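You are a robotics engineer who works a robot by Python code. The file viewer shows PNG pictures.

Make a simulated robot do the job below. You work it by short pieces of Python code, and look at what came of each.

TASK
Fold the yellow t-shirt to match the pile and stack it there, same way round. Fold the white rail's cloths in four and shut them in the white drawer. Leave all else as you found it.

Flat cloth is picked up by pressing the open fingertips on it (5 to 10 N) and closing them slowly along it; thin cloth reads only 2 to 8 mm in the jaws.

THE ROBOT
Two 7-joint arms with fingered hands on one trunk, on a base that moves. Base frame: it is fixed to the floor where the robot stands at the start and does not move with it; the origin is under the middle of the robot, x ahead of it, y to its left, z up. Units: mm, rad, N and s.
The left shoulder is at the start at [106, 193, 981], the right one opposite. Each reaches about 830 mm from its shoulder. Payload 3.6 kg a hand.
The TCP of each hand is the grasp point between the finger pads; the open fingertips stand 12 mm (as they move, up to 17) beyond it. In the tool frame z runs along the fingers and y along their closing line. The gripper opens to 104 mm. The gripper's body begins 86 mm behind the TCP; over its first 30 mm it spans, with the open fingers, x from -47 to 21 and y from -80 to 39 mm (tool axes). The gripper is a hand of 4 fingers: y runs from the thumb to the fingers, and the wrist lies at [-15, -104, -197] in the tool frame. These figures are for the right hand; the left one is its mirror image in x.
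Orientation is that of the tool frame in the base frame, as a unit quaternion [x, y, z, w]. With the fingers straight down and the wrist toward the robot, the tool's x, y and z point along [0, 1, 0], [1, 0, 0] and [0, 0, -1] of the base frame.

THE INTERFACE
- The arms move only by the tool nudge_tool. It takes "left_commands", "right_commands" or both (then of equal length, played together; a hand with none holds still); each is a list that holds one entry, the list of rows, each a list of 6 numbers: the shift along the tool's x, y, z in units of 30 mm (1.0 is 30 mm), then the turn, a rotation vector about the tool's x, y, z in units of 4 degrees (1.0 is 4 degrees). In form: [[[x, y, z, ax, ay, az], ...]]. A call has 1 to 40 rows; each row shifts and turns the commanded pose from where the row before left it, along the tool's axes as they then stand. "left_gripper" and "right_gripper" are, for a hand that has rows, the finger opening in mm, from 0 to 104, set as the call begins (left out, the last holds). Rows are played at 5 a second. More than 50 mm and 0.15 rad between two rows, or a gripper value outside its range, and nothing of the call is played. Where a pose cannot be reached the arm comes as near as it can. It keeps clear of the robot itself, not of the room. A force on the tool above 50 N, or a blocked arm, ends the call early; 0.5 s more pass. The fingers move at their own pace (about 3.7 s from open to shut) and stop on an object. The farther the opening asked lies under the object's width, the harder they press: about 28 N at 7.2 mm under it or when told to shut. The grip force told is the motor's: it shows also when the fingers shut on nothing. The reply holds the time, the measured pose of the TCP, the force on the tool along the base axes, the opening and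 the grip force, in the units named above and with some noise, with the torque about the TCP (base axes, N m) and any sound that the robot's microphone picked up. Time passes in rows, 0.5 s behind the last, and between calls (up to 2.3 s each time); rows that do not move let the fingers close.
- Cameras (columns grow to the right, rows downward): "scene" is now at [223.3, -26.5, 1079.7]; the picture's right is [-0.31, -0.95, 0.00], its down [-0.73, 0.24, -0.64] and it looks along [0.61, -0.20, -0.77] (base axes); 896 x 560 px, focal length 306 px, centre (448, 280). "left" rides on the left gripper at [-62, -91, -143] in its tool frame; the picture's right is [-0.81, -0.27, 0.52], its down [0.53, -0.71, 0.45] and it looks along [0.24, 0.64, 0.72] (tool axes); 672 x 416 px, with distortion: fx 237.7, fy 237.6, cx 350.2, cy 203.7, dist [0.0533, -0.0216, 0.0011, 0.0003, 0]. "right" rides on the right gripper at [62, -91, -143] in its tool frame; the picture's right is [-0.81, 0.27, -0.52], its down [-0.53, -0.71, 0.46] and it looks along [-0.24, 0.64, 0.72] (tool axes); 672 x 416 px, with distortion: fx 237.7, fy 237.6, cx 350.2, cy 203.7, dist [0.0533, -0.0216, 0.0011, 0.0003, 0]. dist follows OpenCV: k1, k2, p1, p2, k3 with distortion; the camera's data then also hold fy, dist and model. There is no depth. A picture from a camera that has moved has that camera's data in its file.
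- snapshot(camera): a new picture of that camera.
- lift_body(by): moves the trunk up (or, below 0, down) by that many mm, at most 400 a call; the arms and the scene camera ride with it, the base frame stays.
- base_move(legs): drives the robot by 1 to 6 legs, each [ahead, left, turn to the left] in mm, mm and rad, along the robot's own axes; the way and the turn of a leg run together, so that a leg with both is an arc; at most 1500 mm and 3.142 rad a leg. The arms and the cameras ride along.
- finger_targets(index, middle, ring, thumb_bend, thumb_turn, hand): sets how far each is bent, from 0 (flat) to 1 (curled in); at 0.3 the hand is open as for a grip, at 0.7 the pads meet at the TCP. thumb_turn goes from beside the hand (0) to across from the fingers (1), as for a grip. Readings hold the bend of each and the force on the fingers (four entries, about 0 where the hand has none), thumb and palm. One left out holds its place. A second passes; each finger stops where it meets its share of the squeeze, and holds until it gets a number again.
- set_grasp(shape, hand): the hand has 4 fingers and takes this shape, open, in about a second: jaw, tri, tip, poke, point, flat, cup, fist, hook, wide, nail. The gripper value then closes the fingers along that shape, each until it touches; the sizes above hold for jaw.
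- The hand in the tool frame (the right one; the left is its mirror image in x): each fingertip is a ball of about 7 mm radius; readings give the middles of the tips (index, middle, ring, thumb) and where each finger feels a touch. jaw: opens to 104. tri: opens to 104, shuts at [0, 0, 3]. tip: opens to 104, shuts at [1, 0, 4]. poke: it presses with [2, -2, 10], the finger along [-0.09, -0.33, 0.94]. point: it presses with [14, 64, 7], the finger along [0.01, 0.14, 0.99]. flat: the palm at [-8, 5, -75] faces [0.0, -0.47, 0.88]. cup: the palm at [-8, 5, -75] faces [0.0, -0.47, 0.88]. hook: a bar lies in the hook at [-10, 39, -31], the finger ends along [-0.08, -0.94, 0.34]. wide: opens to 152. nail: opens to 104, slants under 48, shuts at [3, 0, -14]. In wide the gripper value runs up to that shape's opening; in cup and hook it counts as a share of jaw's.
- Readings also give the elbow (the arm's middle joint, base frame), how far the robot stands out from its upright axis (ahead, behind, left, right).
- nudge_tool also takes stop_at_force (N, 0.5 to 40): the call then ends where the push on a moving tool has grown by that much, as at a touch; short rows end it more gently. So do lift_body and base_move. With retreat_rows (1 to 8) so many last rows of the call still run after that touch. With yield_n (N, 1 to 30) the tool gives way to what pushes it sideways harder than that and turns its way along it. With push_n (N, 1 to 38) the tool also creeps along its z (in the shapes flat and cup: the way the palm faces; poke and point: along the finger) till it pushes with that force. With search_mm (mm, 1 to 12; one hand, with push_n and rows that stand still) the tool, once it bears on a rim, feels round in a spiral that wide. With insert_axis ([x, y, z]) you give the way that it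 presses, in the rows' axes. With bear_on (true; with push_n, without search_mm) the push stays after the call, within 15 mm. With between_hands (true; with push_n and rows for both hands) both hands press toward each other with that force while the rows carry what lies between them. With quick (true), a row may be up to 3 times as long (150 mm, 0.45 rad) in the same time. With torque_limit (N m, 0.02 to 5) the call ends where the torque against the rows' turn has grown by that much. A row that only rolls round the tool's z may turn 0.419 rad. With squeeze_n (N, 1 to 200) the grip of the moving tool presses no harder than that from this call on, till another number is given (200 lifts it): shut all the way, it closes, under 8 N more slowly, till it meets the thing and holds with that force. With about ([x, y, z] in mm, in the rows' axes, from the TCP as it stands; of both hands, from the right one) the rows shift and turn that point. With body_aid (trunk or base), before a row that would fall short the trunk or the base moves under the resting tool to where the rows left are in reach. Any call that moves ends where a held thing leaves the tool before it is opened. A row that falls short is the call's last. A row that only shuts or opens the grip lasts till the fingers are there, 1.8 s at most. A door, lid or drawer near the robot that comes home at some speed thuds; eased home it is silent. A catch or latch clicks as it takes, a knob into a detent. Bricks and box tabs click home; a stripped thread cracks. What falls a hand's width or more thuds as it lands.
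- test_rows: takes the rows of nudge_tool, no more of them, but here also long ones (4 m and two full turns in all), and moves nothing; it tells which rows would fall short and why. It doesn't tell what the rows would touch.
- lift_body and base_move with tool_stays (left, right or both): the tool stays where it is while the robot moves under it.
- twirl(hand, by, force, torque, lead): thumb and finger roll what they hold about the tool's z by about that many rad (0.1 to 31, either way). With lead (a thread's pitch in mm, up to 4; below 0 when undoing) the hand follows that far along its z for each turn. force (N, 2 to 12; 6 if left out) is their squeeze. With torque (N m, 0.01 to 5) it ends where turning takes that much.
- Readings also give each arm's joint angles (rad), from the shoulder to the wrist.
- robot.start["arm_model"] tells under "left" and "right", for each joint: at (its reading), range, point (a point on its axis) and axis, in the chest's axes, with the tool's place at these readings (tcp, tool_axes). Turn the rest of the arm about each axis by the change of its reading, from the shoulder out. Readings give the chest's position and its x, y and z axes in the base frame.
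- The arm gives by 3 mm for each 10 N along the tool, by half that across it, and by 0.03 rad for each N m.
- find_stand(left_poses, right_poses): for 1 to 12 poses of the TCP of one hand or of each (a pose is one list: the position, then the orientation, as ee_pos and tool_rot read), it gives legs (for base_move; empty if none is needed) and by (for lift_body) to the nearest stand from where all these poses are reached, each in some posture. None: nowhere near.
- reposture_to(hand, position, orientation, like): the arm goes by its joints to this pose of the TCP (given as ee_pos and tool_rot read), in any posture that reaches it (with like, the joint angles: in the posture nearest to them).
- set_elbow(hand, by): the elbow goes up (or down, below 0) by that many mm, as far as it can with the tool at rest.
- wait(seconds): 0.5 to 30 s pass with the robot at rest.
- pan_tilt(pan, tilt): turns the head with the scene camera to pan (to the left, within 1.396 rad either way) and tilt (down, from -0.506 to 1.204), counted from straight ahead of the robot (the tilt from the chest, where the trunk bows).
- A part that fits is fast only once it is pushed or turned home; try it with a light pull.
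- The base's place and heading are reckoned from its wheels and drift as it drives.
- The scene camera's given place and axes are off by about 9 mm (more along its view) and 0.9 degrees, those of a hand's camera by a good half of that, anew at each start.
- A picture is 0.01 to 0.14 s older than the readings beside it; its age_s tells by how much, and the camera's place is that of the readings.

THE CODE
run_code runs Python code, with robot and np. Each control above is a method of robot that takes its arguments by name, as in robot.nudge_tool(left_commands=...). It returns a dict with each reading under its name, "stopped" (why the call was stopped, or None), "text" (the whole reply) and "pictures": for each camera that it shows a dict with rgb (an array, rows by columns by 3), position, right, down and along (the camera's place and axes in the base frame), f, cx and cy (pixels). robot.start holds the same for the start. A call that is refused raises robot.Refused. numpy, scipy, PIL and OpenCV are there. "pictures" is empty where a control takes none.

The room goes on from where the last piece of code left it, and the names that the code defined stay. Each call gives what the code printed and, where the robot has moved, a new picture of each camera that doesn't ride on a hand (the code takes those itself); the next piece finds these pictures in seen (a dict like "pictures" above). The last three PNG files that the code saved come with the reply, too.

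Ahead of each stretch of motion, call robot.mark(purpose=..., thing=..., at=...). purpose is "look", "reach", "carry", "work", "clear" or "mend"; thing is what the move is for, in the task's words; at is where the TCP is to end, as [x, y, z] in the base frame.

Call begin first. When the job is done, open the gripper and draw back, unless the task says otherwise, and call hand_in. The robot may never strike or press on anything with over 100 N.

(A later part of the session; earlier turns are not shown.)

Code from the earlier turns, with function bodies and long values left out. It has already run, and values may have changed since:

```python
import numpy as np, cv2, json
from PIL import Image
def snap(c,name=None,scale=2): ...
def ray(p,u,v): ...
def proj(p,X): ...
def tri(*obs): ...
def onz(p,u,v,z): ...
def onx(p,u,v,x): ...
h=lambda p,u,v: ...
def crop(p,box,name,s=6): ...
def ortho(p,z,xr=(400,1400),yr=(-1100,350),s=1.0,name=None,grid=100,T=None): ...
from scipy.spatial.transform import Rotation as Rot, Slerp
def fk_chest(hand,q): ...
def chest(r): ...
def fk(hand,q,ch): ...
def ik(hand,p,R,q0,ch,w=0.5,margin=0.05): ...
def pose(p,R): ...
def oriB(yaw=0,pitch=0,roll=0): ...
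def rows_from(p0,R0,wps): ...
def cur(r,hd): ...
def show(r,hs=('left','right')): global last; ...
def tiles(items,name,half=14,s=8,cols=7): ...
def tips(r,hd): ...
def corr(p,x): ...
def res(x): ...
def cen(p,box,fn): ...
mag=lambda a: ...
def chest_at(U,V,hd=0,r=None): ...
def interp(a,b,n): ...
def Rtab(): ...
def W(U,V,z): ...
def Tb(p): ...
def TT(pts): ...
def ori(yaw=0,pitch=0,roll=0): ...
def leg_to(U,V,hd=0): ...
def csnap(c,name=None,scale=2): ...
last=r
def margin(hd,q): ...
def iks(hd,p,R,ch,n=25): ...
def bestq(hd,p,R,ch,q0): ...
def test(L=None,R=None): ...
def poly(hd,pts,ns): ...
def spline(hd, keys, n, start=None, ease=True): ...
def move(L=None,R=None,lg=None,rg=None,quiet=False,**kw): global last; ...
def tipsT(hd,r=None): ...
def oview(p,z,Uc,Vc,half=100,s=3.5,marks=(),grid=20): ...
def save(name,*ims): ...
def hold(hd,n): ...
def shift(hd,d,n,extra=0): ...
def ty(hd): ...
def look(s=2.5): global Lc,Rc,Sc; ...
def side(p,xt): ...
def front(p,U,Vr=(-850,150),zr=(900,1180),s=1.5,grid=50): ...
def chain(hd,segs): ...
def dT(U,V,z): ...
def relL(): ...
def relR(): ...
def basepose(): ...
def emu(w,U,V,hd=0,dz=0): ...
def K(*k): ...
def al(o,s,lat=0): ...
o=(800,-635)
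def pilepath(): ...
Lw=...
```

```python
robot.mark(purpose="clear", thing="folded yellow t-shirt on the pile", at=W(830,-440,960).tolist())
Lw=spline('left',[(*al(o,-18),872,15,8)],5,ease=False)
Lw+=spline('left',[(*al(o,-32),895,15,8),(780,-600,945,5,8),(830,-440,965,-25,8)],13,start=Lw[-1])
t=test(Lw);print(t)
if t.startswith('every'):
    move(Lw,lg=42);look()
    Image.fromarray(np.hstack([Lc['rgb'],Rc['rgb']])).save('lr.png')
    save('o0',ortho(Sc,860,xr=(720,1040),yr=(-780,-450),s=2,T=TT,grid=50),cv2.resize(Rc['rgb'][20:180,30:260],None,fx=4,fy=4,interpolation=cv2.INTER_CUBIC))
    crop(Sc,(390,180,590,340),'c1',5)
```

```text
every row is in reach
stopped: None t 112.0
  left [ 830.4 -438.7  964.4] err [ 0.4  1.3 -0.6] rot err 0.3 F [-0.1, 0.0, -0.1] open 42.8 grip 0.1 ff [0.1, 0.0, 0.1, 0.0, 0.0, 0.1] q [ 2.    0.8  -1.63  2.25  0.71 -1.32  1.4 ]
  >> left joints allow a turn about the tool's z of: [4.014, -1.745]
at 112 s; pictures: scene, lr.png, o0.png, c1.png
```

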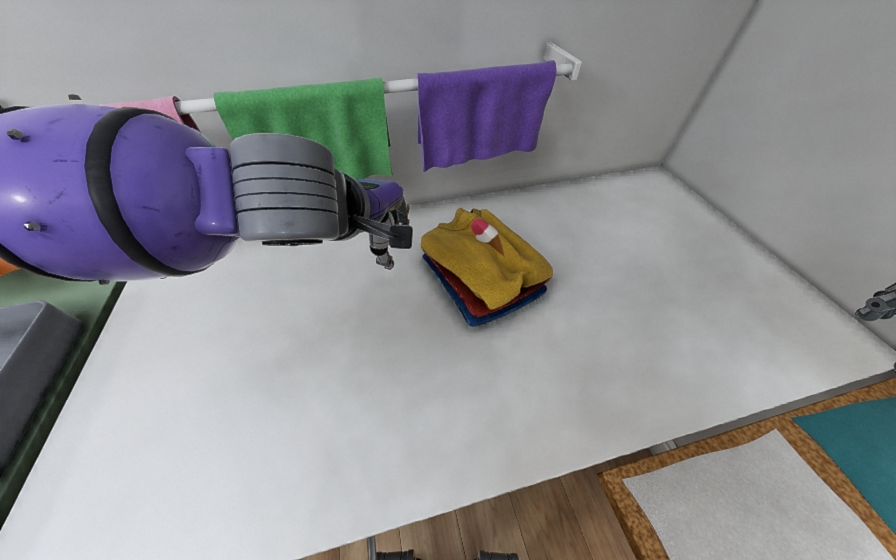

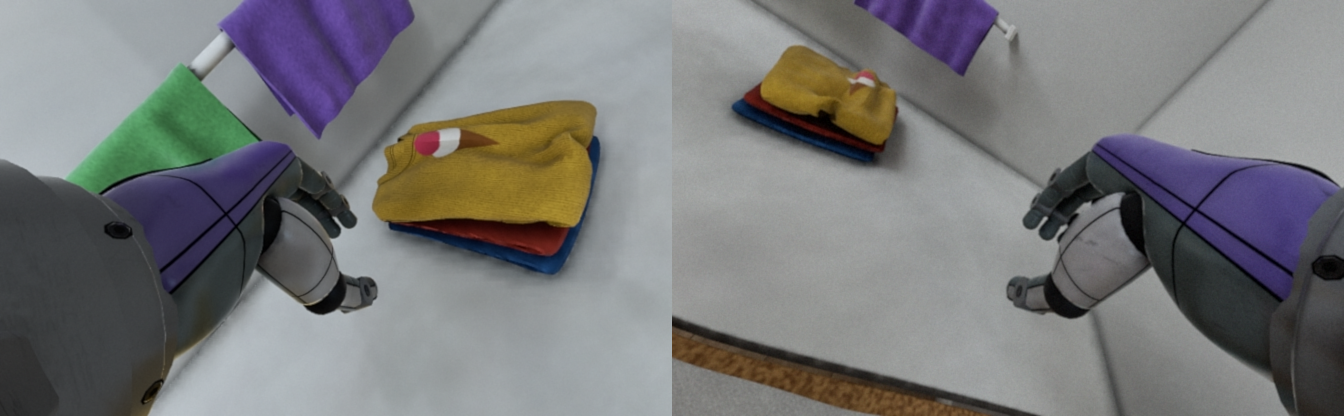

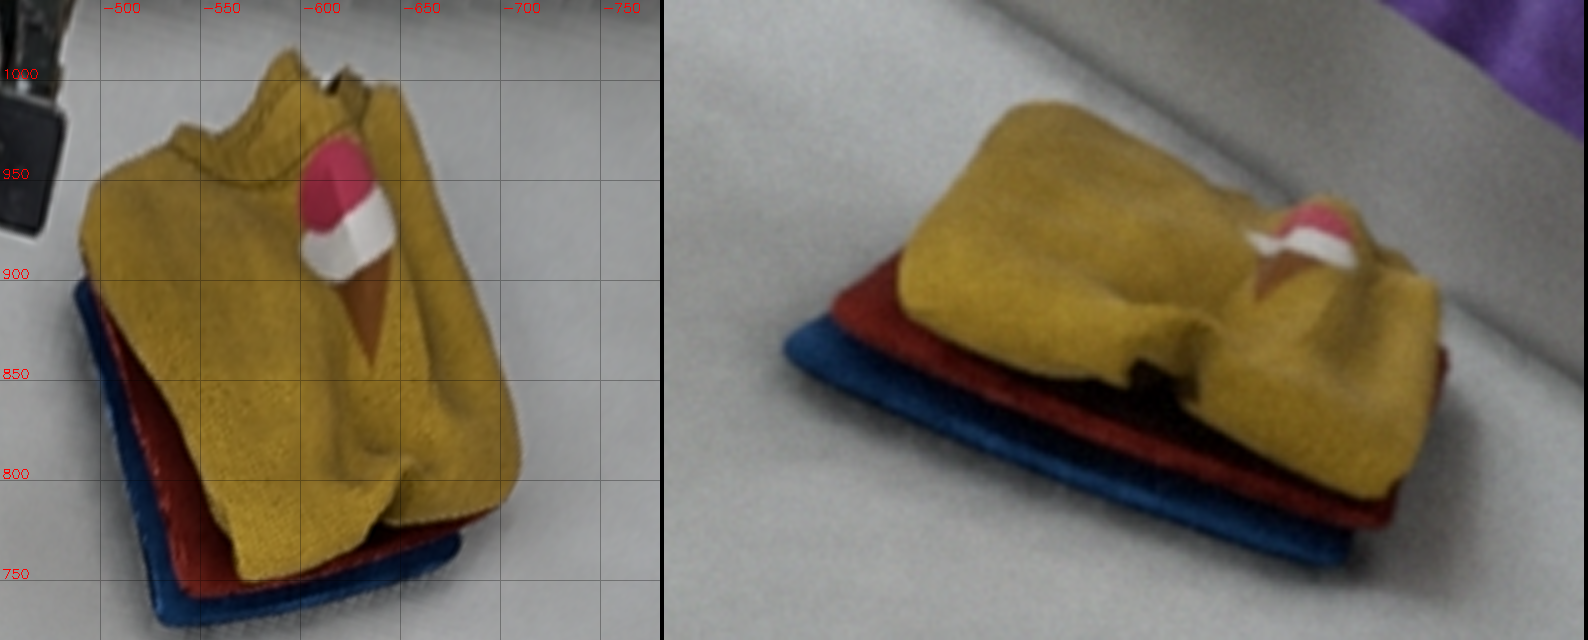

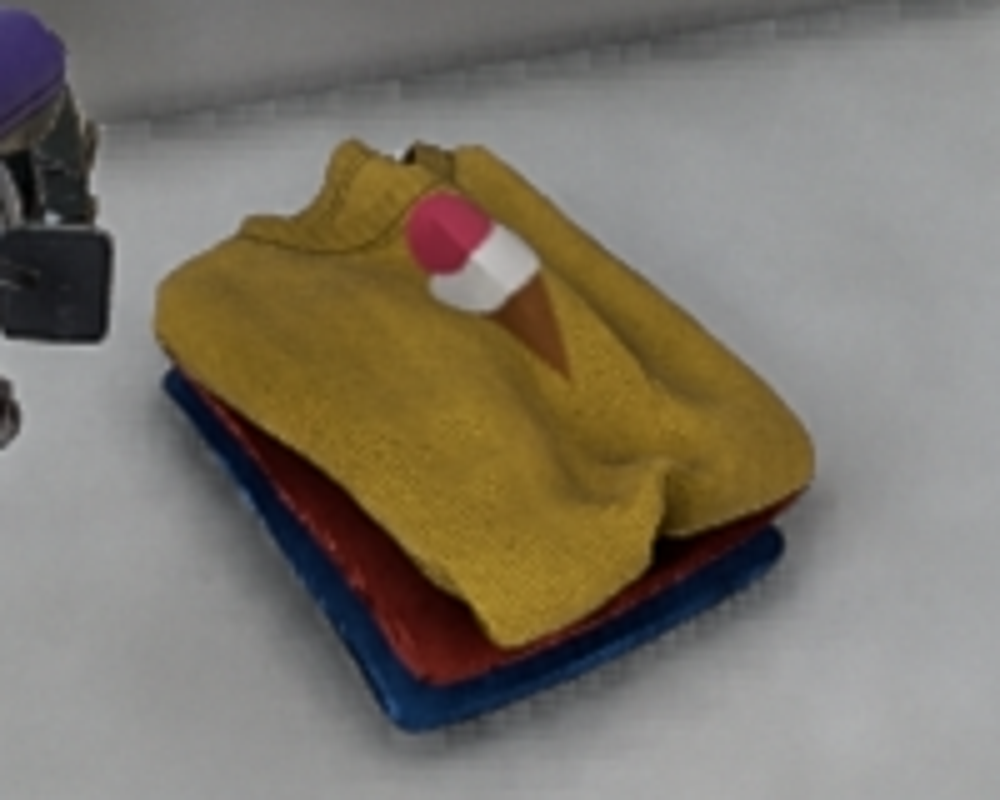

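```python
save('c2',cv2.resize(Lc['rgb'][80:300,360:620],None,fx=4,fy=4,interpolation=cv2.INTER_CUBIC))
# visual hull cross-sections of yellow and red from three views
def masks(p):
    hsv=cv2.cvtColor(p['rgb'],cv2.COLOR_RGB2HSV).astype(int)
    y=(hsv[...,0]>14)&(hsv[...,0]<35)&(hsv[...,1]>110)
    return y
for nm,obs in [('Y left corner',[(Sc,492,308),(Lc,574,225),(Rc,92,97)]),('Y right corner',[(Sc,550,277),(Lc,595,106),(Rc,211,141)]),('R left corner',[(Sc,476,316),(Lc,556,254),(Rc,73,97)]),('B left corner',[(Sc,471,325),(Lc,556,273),(Rc,60,107)]),('dent',[(Sc,522,273),(Lc,590,147),(Rc,165,100)]),('pink',[(Sc,480,226),(Lc,427,143),(Rc,194,74)])]:
    X,e=tri(*obs);print(nm,Tb(X),e)
for z in (845,):
    save('o0',*[ortho(p,z,xr=(700,900),yr=(-740,-520),s=2.4,T=TT,grid=20) for p in (Sc,Lc,Rc)])
z=860
save('o1',*[ortho(p,z,xr=(700,900),yr=(-740,-520),s=2.4,T=TT,grid=20) for p in (Sc,Lc,Rc)])
```

```text
Y left corner [ 754.5 -575.   853.3] [1.9, 1.5, 0.5]
Y right corner [ 796.3 -705.8  854.2] [5.8, 1.5, 4.3]
R left corner [ 757.1 -550.8  835.6] [0.1, 0.7, 0.7]
B left corner [ 752.9 -541.5  814.9] [0.8, 0.1, 0.7]
dent [ 779.5 -636.2  887.5] [7.1, 11.7, 5.6]
pink [ 921.3 -606.6  886.1] [2.1, 3.6, 3.7]
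at 112 s; pictures: c2.png, o0.png, o1.png
```

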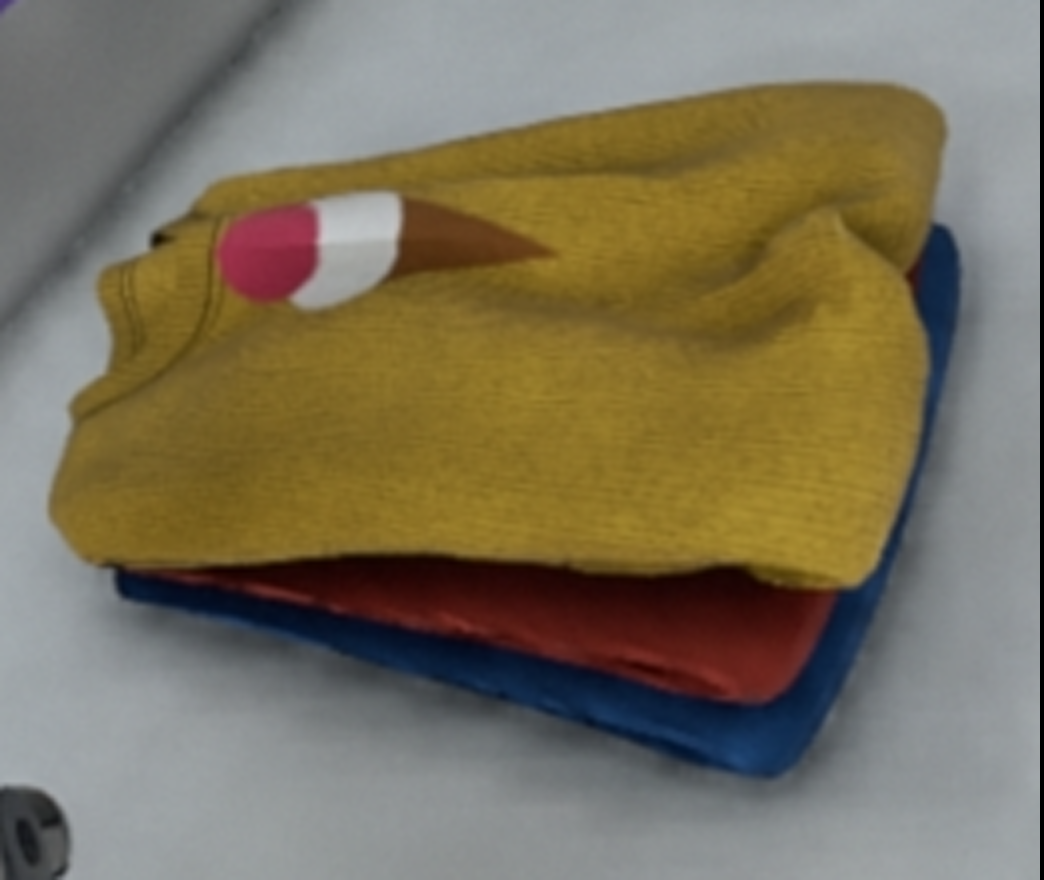

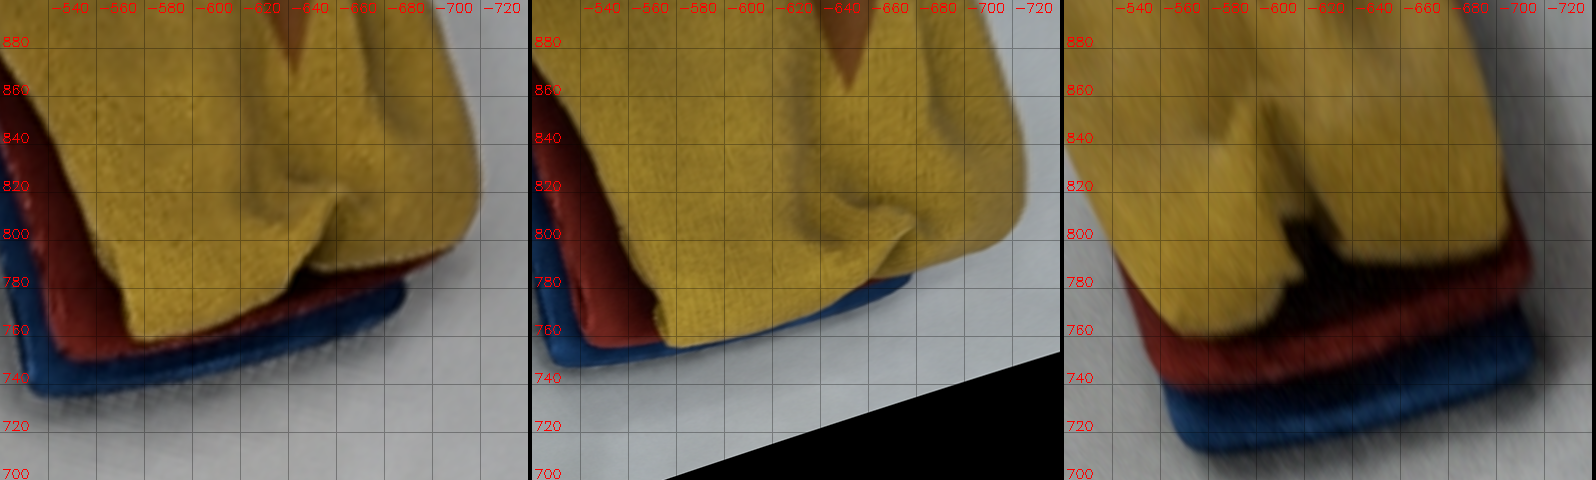

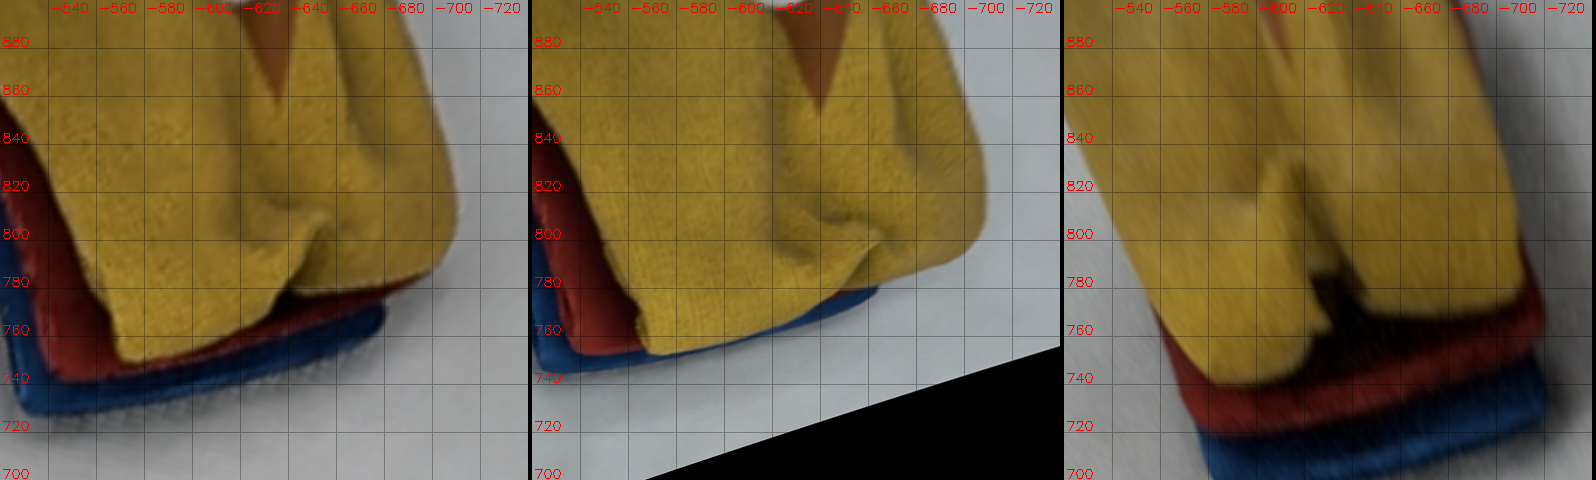

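```python
def by_tip(U,V,z,yaw,pitch,roll=0,off=(0,-28,3)):
    R=ori(yaw,pitch,roll);p=Tb(W(U,V,z)-R@np.array(off,float));return (p[0],p[1],p[2],yaw,pitch,roll)
def dirv(yaw): return np.array([np.cos(np.radians(yaw)),np.sin(np.radians(yaw))])
NL=np.array([757,-590.]);NR=np.array([788,-686.])
for yl,yr,pt in [(-10,38,42),(-20,38,42),(-15,38,32)]:
    pl=lambda s,z:by_tip(*(NL+dirv(yl)*s),z,yl,pt);pr=lambda s,z:by_tip(*(NR+dirv(yr)*s),z,yr,pt)
    oc=(797,-622)
    def both(s,z,sep,p=pt): return (*al(oc,s,sep/2),z,yl,p),(*al(oc,s,-sep/2),z,yr,p)
    ks=[both(20,930,135),both(80,1020,140),both(170,1080,140),both(130,1020,140),both(70,965,140),both(0,865,140)]
    Lw=chain('left',[([(760,-510,920,-20,28),pl(-25,846)],10),([pl(13,845)],2),([k[0] for k in ks],24)])
    Rw=chain('right',[([(680,-790,930,25,35),pr(-25,846)],10),([pr(13,845)],2),([k[1] for k in ks],24)])
    print(yl,yr,pt,np.round(pl(13,845)),np.round(pr(13,845)),test(Lw,Rw))
```

```text
-10 38 42 [ 788. -596.  866.  -10.   42.    0.] [ 813. -666.  866.   38.   42.    0.] right hand would fall short: row 6, 7, 8, 9, 10, 11, 12 (row 6: joint 3, 5 at its end (1 is at the shoulder); short by 15.0 mm and 0.035 rad; another posture of the arm reaches the last pose; with body_aid the robot looks for a place from which the rows are in reach)
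-20 38 42 [ 787. -601.  866.  -20.   42.    0.] [ 813. -666.  866.   38.   42.    0.] right hand would fall short: row 6, 7, 8, 9, 10, 11, 12 (row 6: joint 3, 5 at its end (1 is at the shoulder); short by 15.0 mm and 0.035 rad; another posture of the arm reaches the last pose; with body_aid the robot looks for a place from which the rows are in reach)
-15 38 32 [ 791. -599.  862.  -15.   32.    0.] [ 816. -664.  862.   38.   32.    0.] right hand would fall short: row 6, 7, 8, 9, 10, 11, 12 (row 6: joint 3, 5 at its end (1 is at the shoulder); short by 13.0 mm and 0.017 rad; another posture of the arm reaches the last pose; with body_aid the robot looks for a place from which the rows are in reach)
at 112 s; pictures: scene
```

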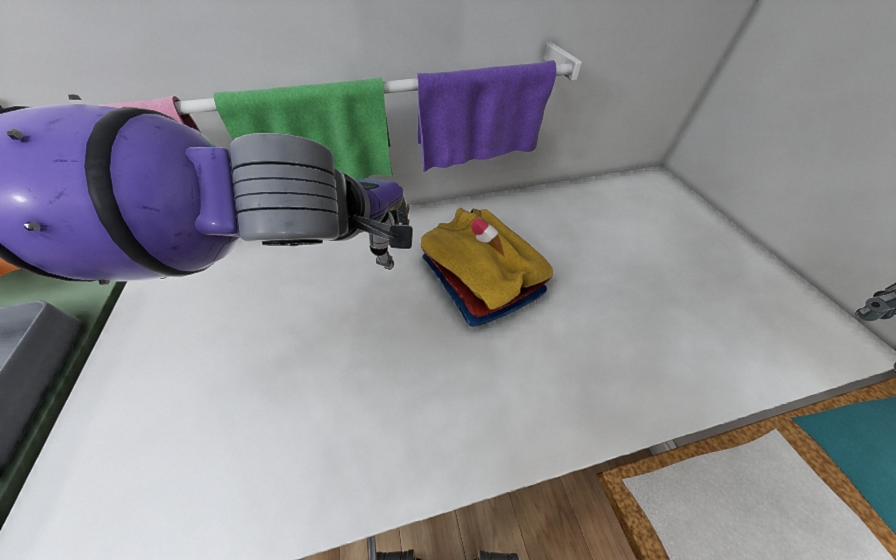

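```python
ch=chest(last);yl,yr,pt=-12,38,40
pl=lambda s,z:by_tip(*(NL+dirv(yl)*s),z,yl,pt);pr=lambda s,z:by_tip(*(NR+dirv(yr)*s),z,yr,pt)
for q0 in [np.array([0.5,1.0,-0.6,2.0,1.0,-0.3,0.3]),np.array([1.0,0.8,-1.2,2.0,-0.3,-0.5,1.5]),np.array([0.3,0.5,0,2.0,0,-0.3,1.0])]:
    q=q0
    for k in [pr(-50,880),pr(-25,846),pr(13,845),both(170,1080,140)[1],both(0,865,140)[1]]:
        q,ep,er=bestq('right',W(*k[:3]),ori(*k[3:]),ch,q);print(np.round(k),q.round(2),round(ep,1),'elbow',Tb(fk('right',q,ch)[2][3]),'wrist',Tb(fk('right',q,ch)[2][5]),margin('right',q).min().round(2))
    print()
q=np.array(last['left_joint angles'])
for k in [pl(-25,846),pl(13,845),both(170,1080,140)[0],both(0,865,140)[0]]:
    q,ep,er=bestq('left',W(*k[:3]),ori(*k[3:]),ch,q);print(np.round(k),q.round(2),round(ep,1),'elbow',Tb(fk('left',q,ch)[2][3]),'wrist',Tb(fk('left',q,ch)[2][5]),margin('left',q).min().round(2))
print(last['right_joint angles'])
```

```text
[ 764. -705.  900.   38.   40.    0.] [ 1.03  1.27 -0.99  1.82 -0.17  0.4   1.26] 0.0 elbow [ 343.3 -887.7 1087.1] wrist [ 610.3 -844.   984.3] 0.69
[ 784. -689.  866.   38.   40.    0.] [ 1.03  1.15 -1.02  1.72 -0.22  0.39  1.23] 0.0 elbow [ 365.3 -876.4 1057. ] wrist [ 630.  -828.6  950.3] 0.79
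[ 814. -666.  865.   38.   40.    0.] [ 1.15  1.06 -1.12  1.68 -0.26  0.33  1.29] 0.0 elbow [ 395.3 -868.9 1047.7] wrist [ 659.9 -805.2  949.3] 0.83
[ 979. -646. 1080.   38.   32.] [ 2.11  0.69 -1.63  1.23 -0.74  0.53  2.28] 0.0 elbow [ 551.2 -825.5 1191. ] wrist [ 836.5 -776.4 1192. ] 0.72
[ 815. -690.  865.   38.   32.] [ 1.38  1.1  -1.34  1.67 -0.49  0.32  1.61] 0.0 elbow [ 408.4 -879.4 1080.4] wrist [ 672.2 -820.4  976.9] 0.85

[ 764. -705.  900.   38.   40.    0.] [ 1.03  1.27 -0.99  1.82 -0.17  0.4   1.26] 0.0 elbow [ 343.3 -887.7 1087.1] wrist [ 610.3 -844.   984.3] 0.69
[ 784. -689.  866.   38.   40.    0.] [ 1.03  1.15 -1.02  1.72 -0.22  0.39  1.23] 0.0 elbow [ 365.3 -876.4 1057. ] wrist [ 630.  -828.6  950.3] 0.79
[ 814. -666.  865.   38.   40.    0.] [ 1.15  1.06 -1.12  1.68 -0.26  0.33  1.29] 0.0 elbow [ 395.3 -868.9 1047.7] wrist [ 659.9 -805.2  949.3] 0.83
[ 979. -646. 1080.   38.   32.] [ 2.11  0.69 -1.63  1.23 -0.74  0.53  2.28] 0.0 elbow [ 551.2 -825.5 1191. ] wrist [ 836.5 -776.4 1192. ] 0.72
[ 815. -690.  865.   38.   32.] [ 1.38  1.1  -1.34  1.67 -0.49  0.32  1.61] 0.0 elbow [ 408.4 -879.4 1080.4] wrist [ 672.2 -820.4  976.9] 0.85

[ 764. -705.  900.   38.   40.    0.] [ 1.03  1.27 -0.99  1.82 -0.17  0.4   1.26] 0.0 elbow [ 343.3 -887.7 1087.1] wrist [ 610.3 -844.   984.3] 0.69
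[ 784. -689.  866.   38.   40.    0.] [ 1.03  1.15 -1.02  1.72 -0.22  0.39  1.23] 0.0 elbow [ 365.3 -876.4 1057. ] wrist [ 630.  -828.6  950.3] 0.79
[ 814. -666.  865.   38.   40.    0.] [ 1.15  1.06 -1.12  1.68 -0.26  0.33  1.29] 0.0 elbow [ 395.3 -868.9 1047.7] wrist [ 659.9 -805.2  949.3] 0.83
[ 979. -646. 1080.   38.   32.] [ 2.11  0.69 -1.63  1.23 -0.74  0.53  2.28] 0.0 elbow [ 551.2 -825.5 1191. ] wrist [ 836.5 -776.4 1192. ] 0.72
[ 815. -690.  865.   38.   32.] [ 1.38  1.1  -1.34  1.67 -0.49  0.32  1.61] 0.0 elbow [ 408.4 -879.4 1080.4] wrist [ 672.2 -820.4  976.9] 0.85

[ 752. -589.  866.  -12.   40.    0.] [ 0.65  0.   -1.1   1.87 -1.05 -1.33  1.11] 0.0 elbow [ 504.1 -256.8  871.8] wrist [ 552.5 -531.2  950.2] 0.4
[ 789. -597.  865.  -12.   40.    0.] [ 0.77  0.02 -1.09  1.79 -0.95 -1.32  1.15] 0.0 elbow [ 540.9 -261.9  881.7] wrist [ 589.7 -539.1  949.2] 0.42
[ 943. -510. 1080.  -12.   32.] [ 1.89  0.49 -1.34  1.92  0.31 -1.53  1.35] 0.0 elbow [ 755.4 -170.9 1139.4] wrist [ 757.4 -455.6 1191.9] 0.47
[ 779. -554.  865.  -12.   32.] [ 0.67  0.06 -0.97  1.99 -0.81 -1.36  0.96] 0.0 elbow [ 520.  -239.3  873.3] wrist [ 593.2 -499.6  976.9] 0.47
[2.143, 2.321, -1.672, 2.271, 1.822, -0.625, -0.389]
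at 112 s; pictures: none, as the robot has not moved
```

```python
def sim(hd,w,q=None,every=3):
    q=np.array(last[hd+'_joint angles']) if q is None else q;ch=chest(last);out=[]
    for i,(p,R) in enumerate(w):
        q,ep,er=ik(hd,p,R,q,ch,w=1.0,margin=0.0);pts=fk(hd,q,ch)[2]
        out.append((Tb(pts[3]),Tb(pts[4]),Tb(pts[5]),q,ep))
    print(hd,'min z elbow/forearm/wrist',[round(min(o_[j][2] for o_ in out)) for j in range(3)],'max err',round(max(o_[4] for o_ in out),1),'end q',q.round(2),'end elbow',out[-1][0])
    return out
k=pr(-70,905);qt,ep,er=bestq('right',W(*k[:3]),ori(*k[3:]),ch,np.array([1.03,1.27,-0.99,1.82,-0.17,0.4,1.26]));q0=np.array(last['right_joint angles'])
pth=[Tb(fk('right',q0+(qt-q0)*t,ch)[0]).round().tolist() for t in np.linspace(0,1,8)];print(qt.round(2),pth)
Lw=spline('left',[(765,-510,925,-20,26),pl(-25,847)],10);sim('left',Lw)
if min(p[2] for p in pth)>870:
    robot.mark(purpose="mend", thing="rumpled yellow t-shirt, take it by both fold corners", at=W(*pr(-25,847)[:3]).tolist())
    r=robot.reposture_to(hand='right',position=W(*k[:3]).tolist(),orientation=Rot.from_matrix(ori(*k[3:])).as_quat().tolist(),like=qt.tolist());show(r,['right'])
    Rw=spline('right',[pr(-25,847)],10)
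    t=test(Lw,Rw);print(t)
    if t.startswith('every'):
        move(Lw,Rw);look();print(tipsT('left'),tipsT('right'),Tb(last['left_elbow']),Tb(last['right_elbow']))
```

```text
[ 1.    1.36 -0.94  1.88 -0.13  0.42  1.27] [[531.0, -893.0, 1010.0], [566.0, -938.0, 1023.0], [617.0, -954.0, 1038.0], [674.0, -938.0, 1043.0], [723.0, -897.0, 1034.0], [754.0, -839.0, 1009.0], [762.0, -776.0, 972.0], [748.0, -717.0, 925.0]]
left min z elbow/forearm/wrist [1031, 995, 951] max err 0.0 end q [ 1.6   0.04 -1.98  1.88 -0.21 -1.97  1.93] end elbow [ 710.9 -302.6 1031.3]
stopped: None t 115.0
right T [ 747.9 -717.2  925.6] F [-0.5, -0.2, -0.1] open 40.0 grip 0.0 ff [0.1, 0.0, 0.0, 0.0, 0.0, 0.1] elbow [ 325.1 -892.9 1109. ] q [0.986, 1.365, -0.923, 1.88, -0.143, 0.424, 1.286]
   trunk travel left (down, up): [-409.0, 127.0]
   robot x, y, heading: [388.2, -324.3, -0.096]
   stands out: [560.0, 260.0, 460.0, 560.0]
   chest position: [440.9, -329.0, 1186.1]
   chest axes: [[0.8834, -0.0857, -0.4608], [0.0966, 0.9953, 0.0], [0.4586, -0.0445, 0.8875]]
   head pan, tilt: [0.0, 0.902]
every row is in reach
stopped: None t 117.4
  left [ 750.  -589.2  867.4] err [-1.6 -0.3  0.1] rot err 0.2 F [-0.4, 0.0, 0.0] open 42.8 grip 0.0 ff [0.1, 0.1, 0.0, 0.1, 0.1, 0.0] q [ 1.52  0.07 -1.9   1.89 -0.31 -1.96  1.83]
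  right [ 783.8 -689.2  866.7] err [ 0.1  0.2 -0.6] rot err 0.3 F [-0.5, -0.3, 0.4] open 40.0 grip 0.1 ff [0.0, 0.0, 0.1, 0.0, 0.1, 0.0] q [ 1.02  1.15 -1.    1.74 -0.24  0.38  1.26]
  >> left joints allow a turn about the tool's z of: [2.269, -1.222]
  >> right joints allow a turn about the tool's z of: [3.316, -4.538]
[[ 771.7 -600.3  883. ]
 [ 776.2 -583.9  882.4]
 [ 777.8 -566.6  885.7]
 [ 730.2 -584.6  846.2]] [[ 798.7 -670.2  881. ]
 [ 808.4 -684.4  879.8]
 [ 816.1 -697.9  884.6]
 [ 769.2 -701.1  847.1]] [ 702.6 -291.  1010. ] [ 363.2 -877.  1055. ]
at 117 s; pictures: scene, h.png
```

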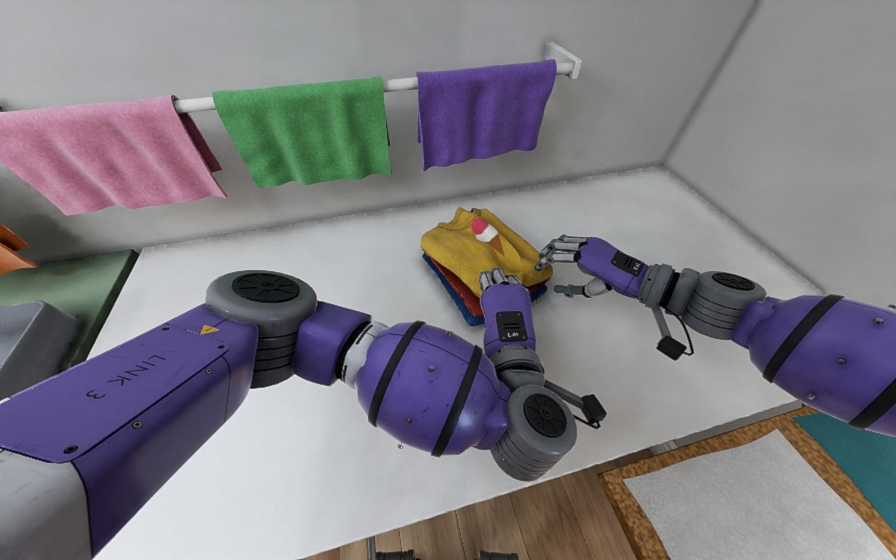

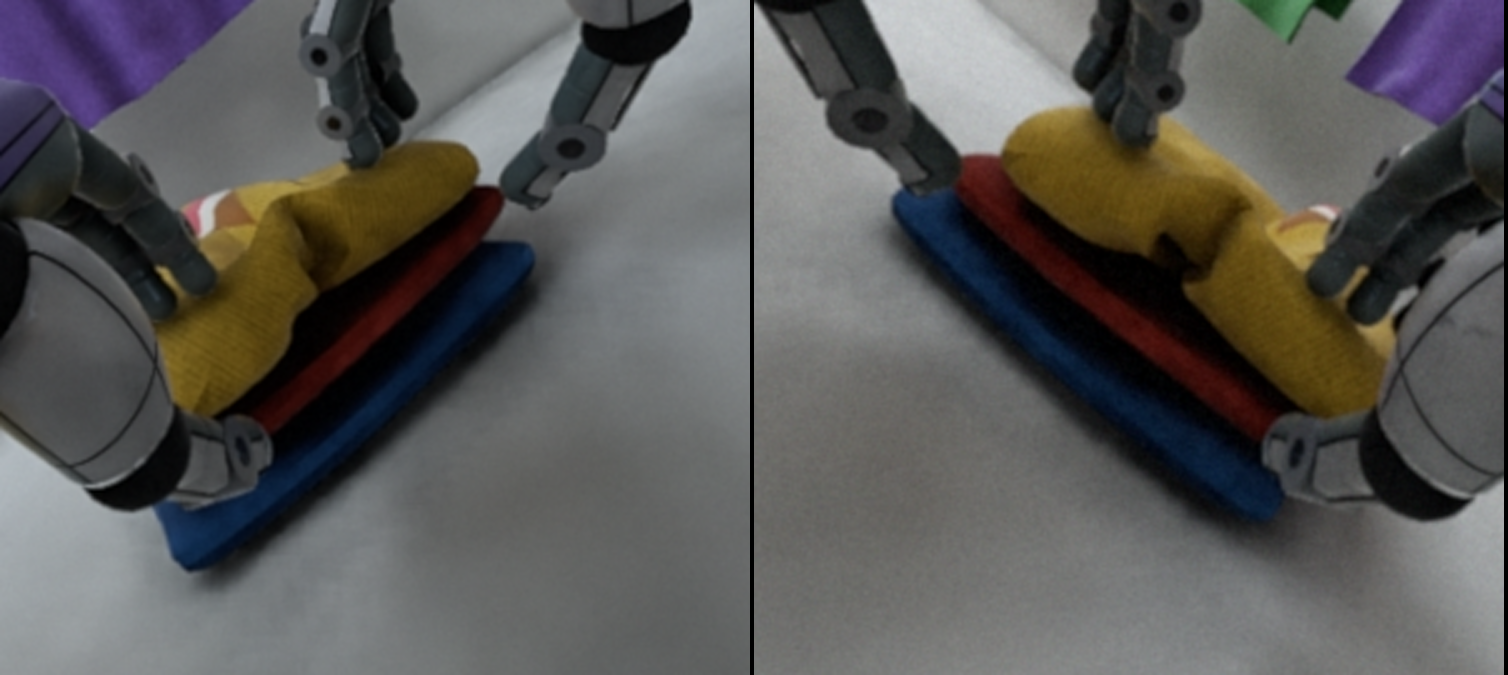

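```python
def vplane(p,o,yaw,lat=(-110,110),zr=(795,900),s=3.2,grid=20):
    ls=np.arange(lat[1],lat[0],-1/s);zs=np.arange(zr[1],zr[0],-1/s)
    Z,Lg=np.meshgrid(zs,ls,indexing='ij');n=dirv(yaw+90)
    pts=TT(np.stack([o[0]+n[0]*Lg.ravel(),o[1]+n[1]*Lg.ravel(),Z.ravel()],1))
    uv=proj(p,pts).astype(np.float32);dep=(pts-p['position'])@p['along'];uv[dep/np.linalg.norm(pts-p['position'],axis=1)<0.42]=-10
    im=cv2.remap(p['rgb'],uv[:,0].reshape(Z.shape),uv[:,1].reshape(Z.shape),cv2.INTER_CUBIC)
    im=(255*(im/255.)**0.7).astype(np.uint8);ov=im.copy()
    for v in range(int(np.ceil(lat[0]/grid))*grid,lat[1],grid): cv2.line(ov,(int((lat[1]-v)*s),0),(int((lat[1]-v)*s),im.shape[0]),(0,255,255),1)
    for z in range(int(np.ceil(zr[0]/grid))*grid,zr[1],grid): cv2.line(ov,(0,int((zr[1]-z)*s)),(im.shape[1],int((zr[1]-z)*s)),(0,255,255),1)
    im=cv2.addWeighted(ov,.35,im,.65,0)
    for v in range(int(np.ceil(lat[0]/grid))*grid,lat[1],grid): cv2.putText(im,str(v),(int((lat[1]-v)*s)+2,12),0,0.4,(255,0,0),1)
    for z in range(int(np.ceil(zr[0]/grid))*grid,zr[1],grid): cv2.putText(im,str(z),(2,int((zr[1]-z)*s)-2),0,0.4,(255,0,0),1)
    return im
oc2=np.array([778,-630.])
Image.fromarray(np.vstack([np.hstack([vplane(p,oc2+dirv(16)*d,16) for p in (Lc,Rc)]) for d in (3,12)])).save('o0.png')
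print((NL-oc2)@dirv(106),(NR-oc2)@dirv(106),(NL-oc2)@dirv(16),(NR-oc2)@dirv(16))
```

```text
44.23885230968973 -56.58702853071585 -9.16100138202473 -5.823074966368765
at 117 s; pictures: o0.png
```

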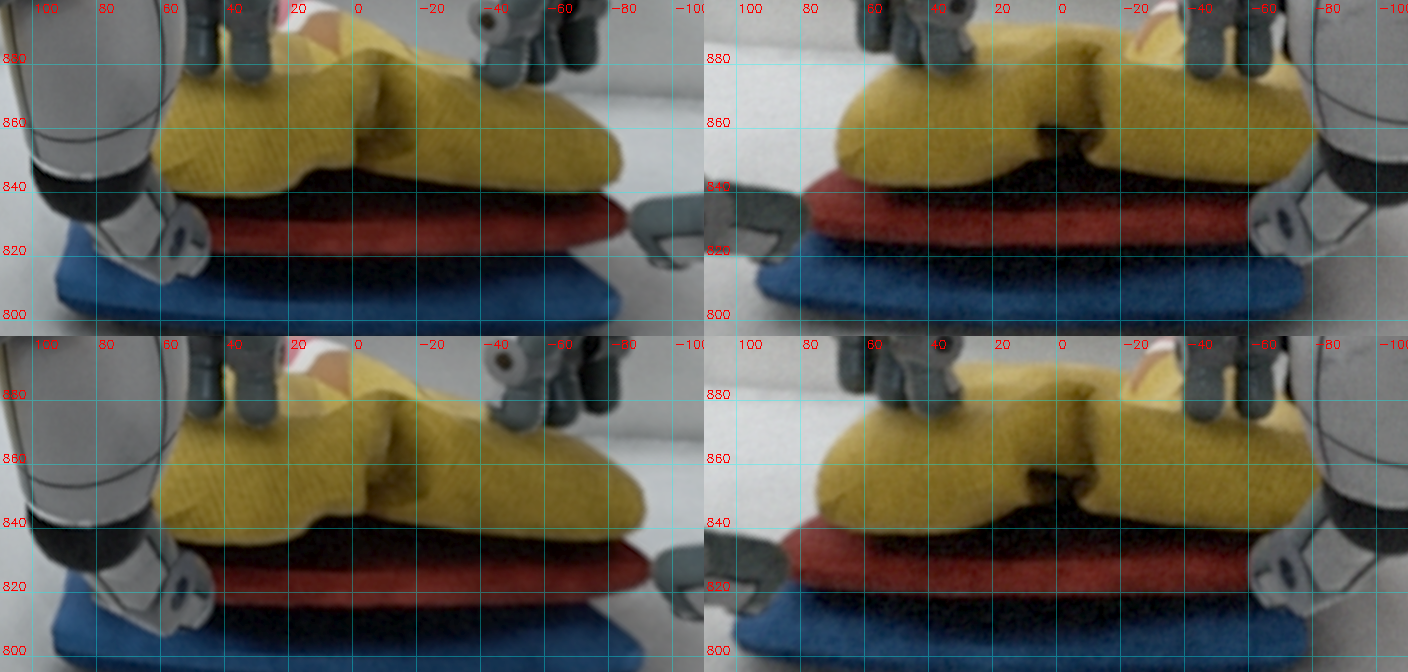

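```python
NL=np.array([755,-586.]);NR=np.array([788,-688.])
pl=lambda s,z,y=-37:by_tip(*(NL+dirv(yl)*s),z,yl,pt,off=(0,y,3));pr=lambda s,z,y=-37:by_tip(*(NR+dirv(yr)*s),z,yr,pt,off=(0,y,3))
Lw=spline('left',[pl(-12,844),pl(18,845)],9);Rw=spline('right',[pr(-12,844),pr(18,845)],9)
t=test(Lw,Rw);print(t)
if t.startswith('every'):
    move(Lw,Rw,lg=58,rg=58);look();print(tipsT('left'),tipsT('right'))
```

```text
every row is in reach
stopped: None t 119.7
  left [ 798.8 -594.6  870.8] err [ 0.4  0.6 -0.3] rot err 0.3 F [-0.6, 0.3, 0.0] open 57.3 grip 0.0 ff [0.1, 0.1, 0.0, 0.1, 0.2, 0.1] q [ 1.43  0.14 -1.71  1.81 -0.41 -1.76  1.68]
  right [ 822.5 -660.6  871.7] err [-0.5  0.1  0.6] rot err 0.2 F [-0.4, 0.0, 0.1] open 56.4 grip 0.0 ff [0.0, 0.0, 0.1, 0.1, 0.2, 0.1] q [ 1.18  1.04 -1.13  1.69 -0.33  0.3   1.37]
  >> left joints allow a turn about the tool's z of: [2.094, -1.222]
  >> right joints allow a turn about the tool's z of: [3.316, -4.538]
[[ 826.9 -606.4  891.1]
 [ 830.7 -589.9  890.2]
 [ 831.9 -573.5  894.7]
 [ 772.2 -589.7  844. ]] [[ 843.1 -637.8  891.8]
 [ 852.8 -650.6  892.4]
 [ 861.2 -664.5  894.2]
 [ 801.4 -676.9  846. ]]
at 120 s; pictures: scene, h.png
```

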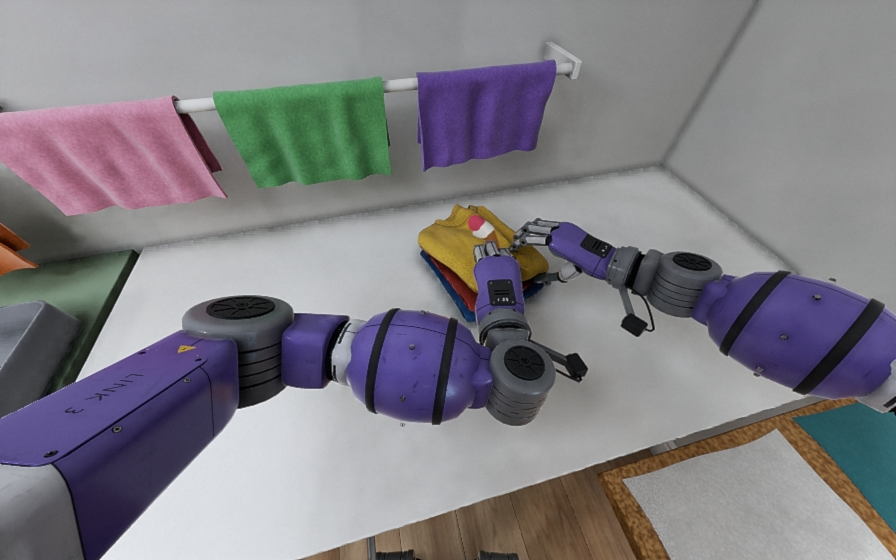

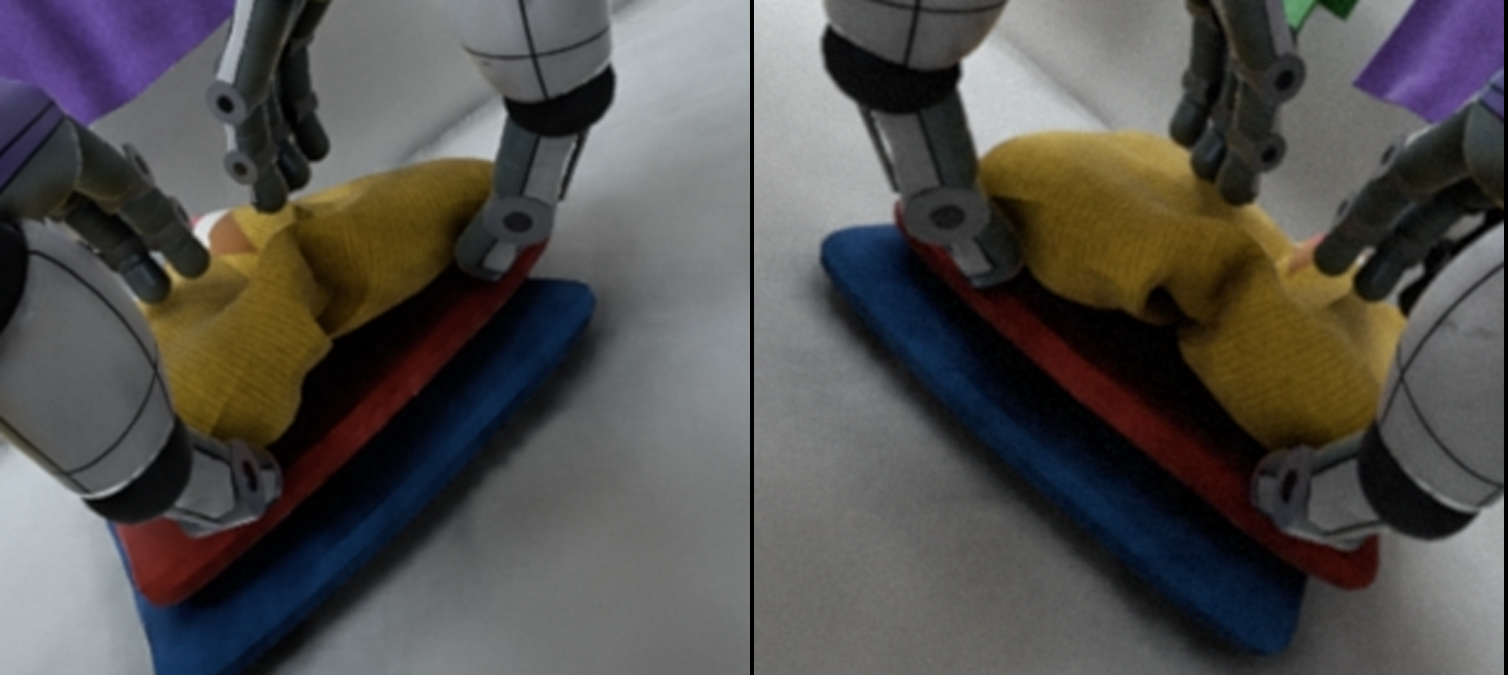

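```python
move(shift('left',-ty('left')*17,10,3),shift('right',-ty('right')*17,10,3),lg=0,rg=0);look();print(tipsT('left'),tipsT('right'))
```

```text
stopped: None t 123.4
  left [ 786.8 -592.2  861.6] err [ 0.8 -0.3  1.7] rot err 0.5 F [1.9, -0.2, 4.1] open 0.0 grip 27.9 ff [0.0, 0.0, 0.1, 0.1, 0.0, 0.0] q [ 1.4   0.14 -1.74  1.81 -0.44 -1.78  1.68]
  right [ 812.7 -669.5  861.2] err [ 0.4 -0.9  0.4] rot err 0.1 F [-0.4, 0.3, 3.6] open 1.6 grip 25.7 ff [0.1, 0.0, 0.0, 0.1, 0.0, 0.0] q [ 1.12  1.05 -1.08  1.68 -0.3   0.34  1.32]
  >> left joints allow a turn about the tool's z of: [2.094, -1.222]
  >> right joints allow a turn about the tool's z of: [3.316, -4.538]
[[ 792.  -599.7  860.4]
 [ 795.9 -579.2  860.6]
 [ 794.9 -565.   862.6]
 [ 780.2 -590.7  851.7]] [[ 811.3 -662.9  859.9]
 [ 822.6 -677.3  859.2]
 [ 830.2 -692.7  860.9]
 [ 802.4 -677.5  844.6]]
at 124 s; pictures: scene, h.png
```

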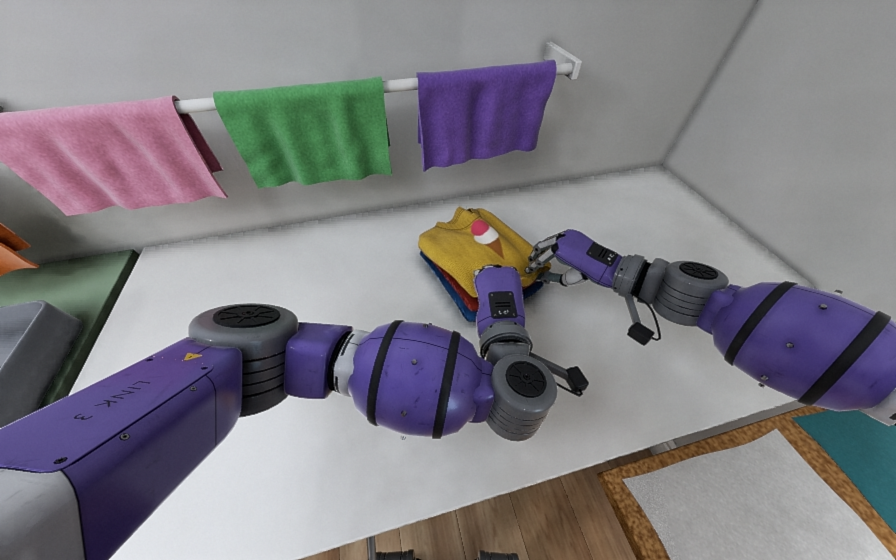

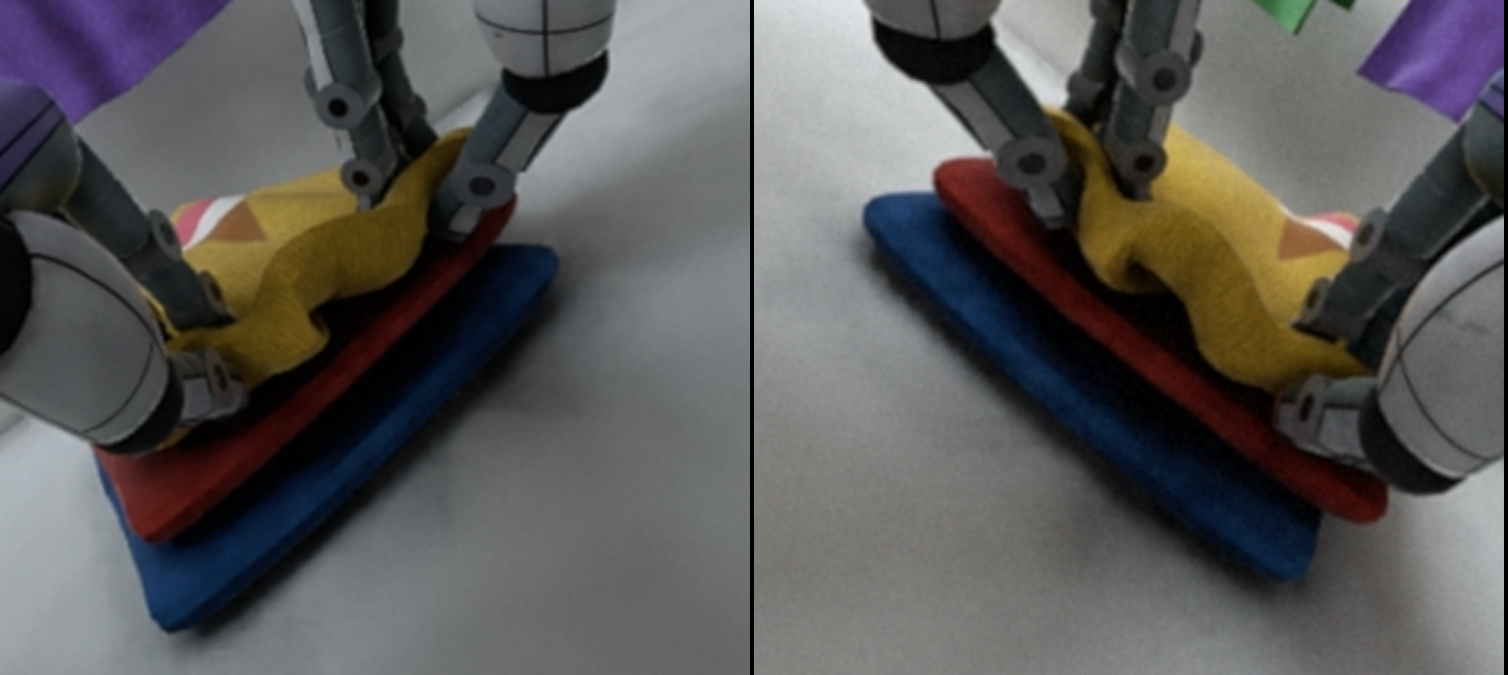

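```python
oc=(799,-628)
def both(s,z,sep,p=40,yl_=-5,yr_=33): return (*al(oc,s,sep/2),z,yl_,p),(*al(oc,s,-sep/2),z,yr_,p)
ks=[both(5,885,92,40,-11,37),both(35,945,120,38)]
Lw=spline('left',[k[0] for k in ks],9);Rw=spline('right',[k[1] for k in ks],9)
t=test(Lw,Rw);print(t)
if t.startswith('every'):
    move(Lw,Rw);look()
```

```text
every row is in reach
stopped: None t 126.5
  left [ 817.3 -564.4  944.6] err [ 0.  -3.4 -0.4] rot err 0.6 F [3.9, -10.5, -0.5] open 0.0 grip 27.8 ff [0.1, 0.1, 0.1, 0.1, 0.1, 0.0] q [ 1.51  0.18 -1.56  1.96 -0.29 -1.93  1.56]
  right [ 847.  -670.2  943.6] err [-1.3  6.7 -1.4] rot err 1.1 F [-4.5, 10.7, -0.2] open 0.0 grip 27.8 ff [0.0, 0.0, 0.0, 0.0, 0.0, 0.0] q [ 1.59  1.12 -1.44  1.78 -0.41  0.17  1.69]
  >> left joints allow a turn about the tool's z of: [4.538, -1.047]
  >> right joints allow a turn about the tool's z of: [2.967, -4.887]
at 127 s; pictures: scene, h.png
```

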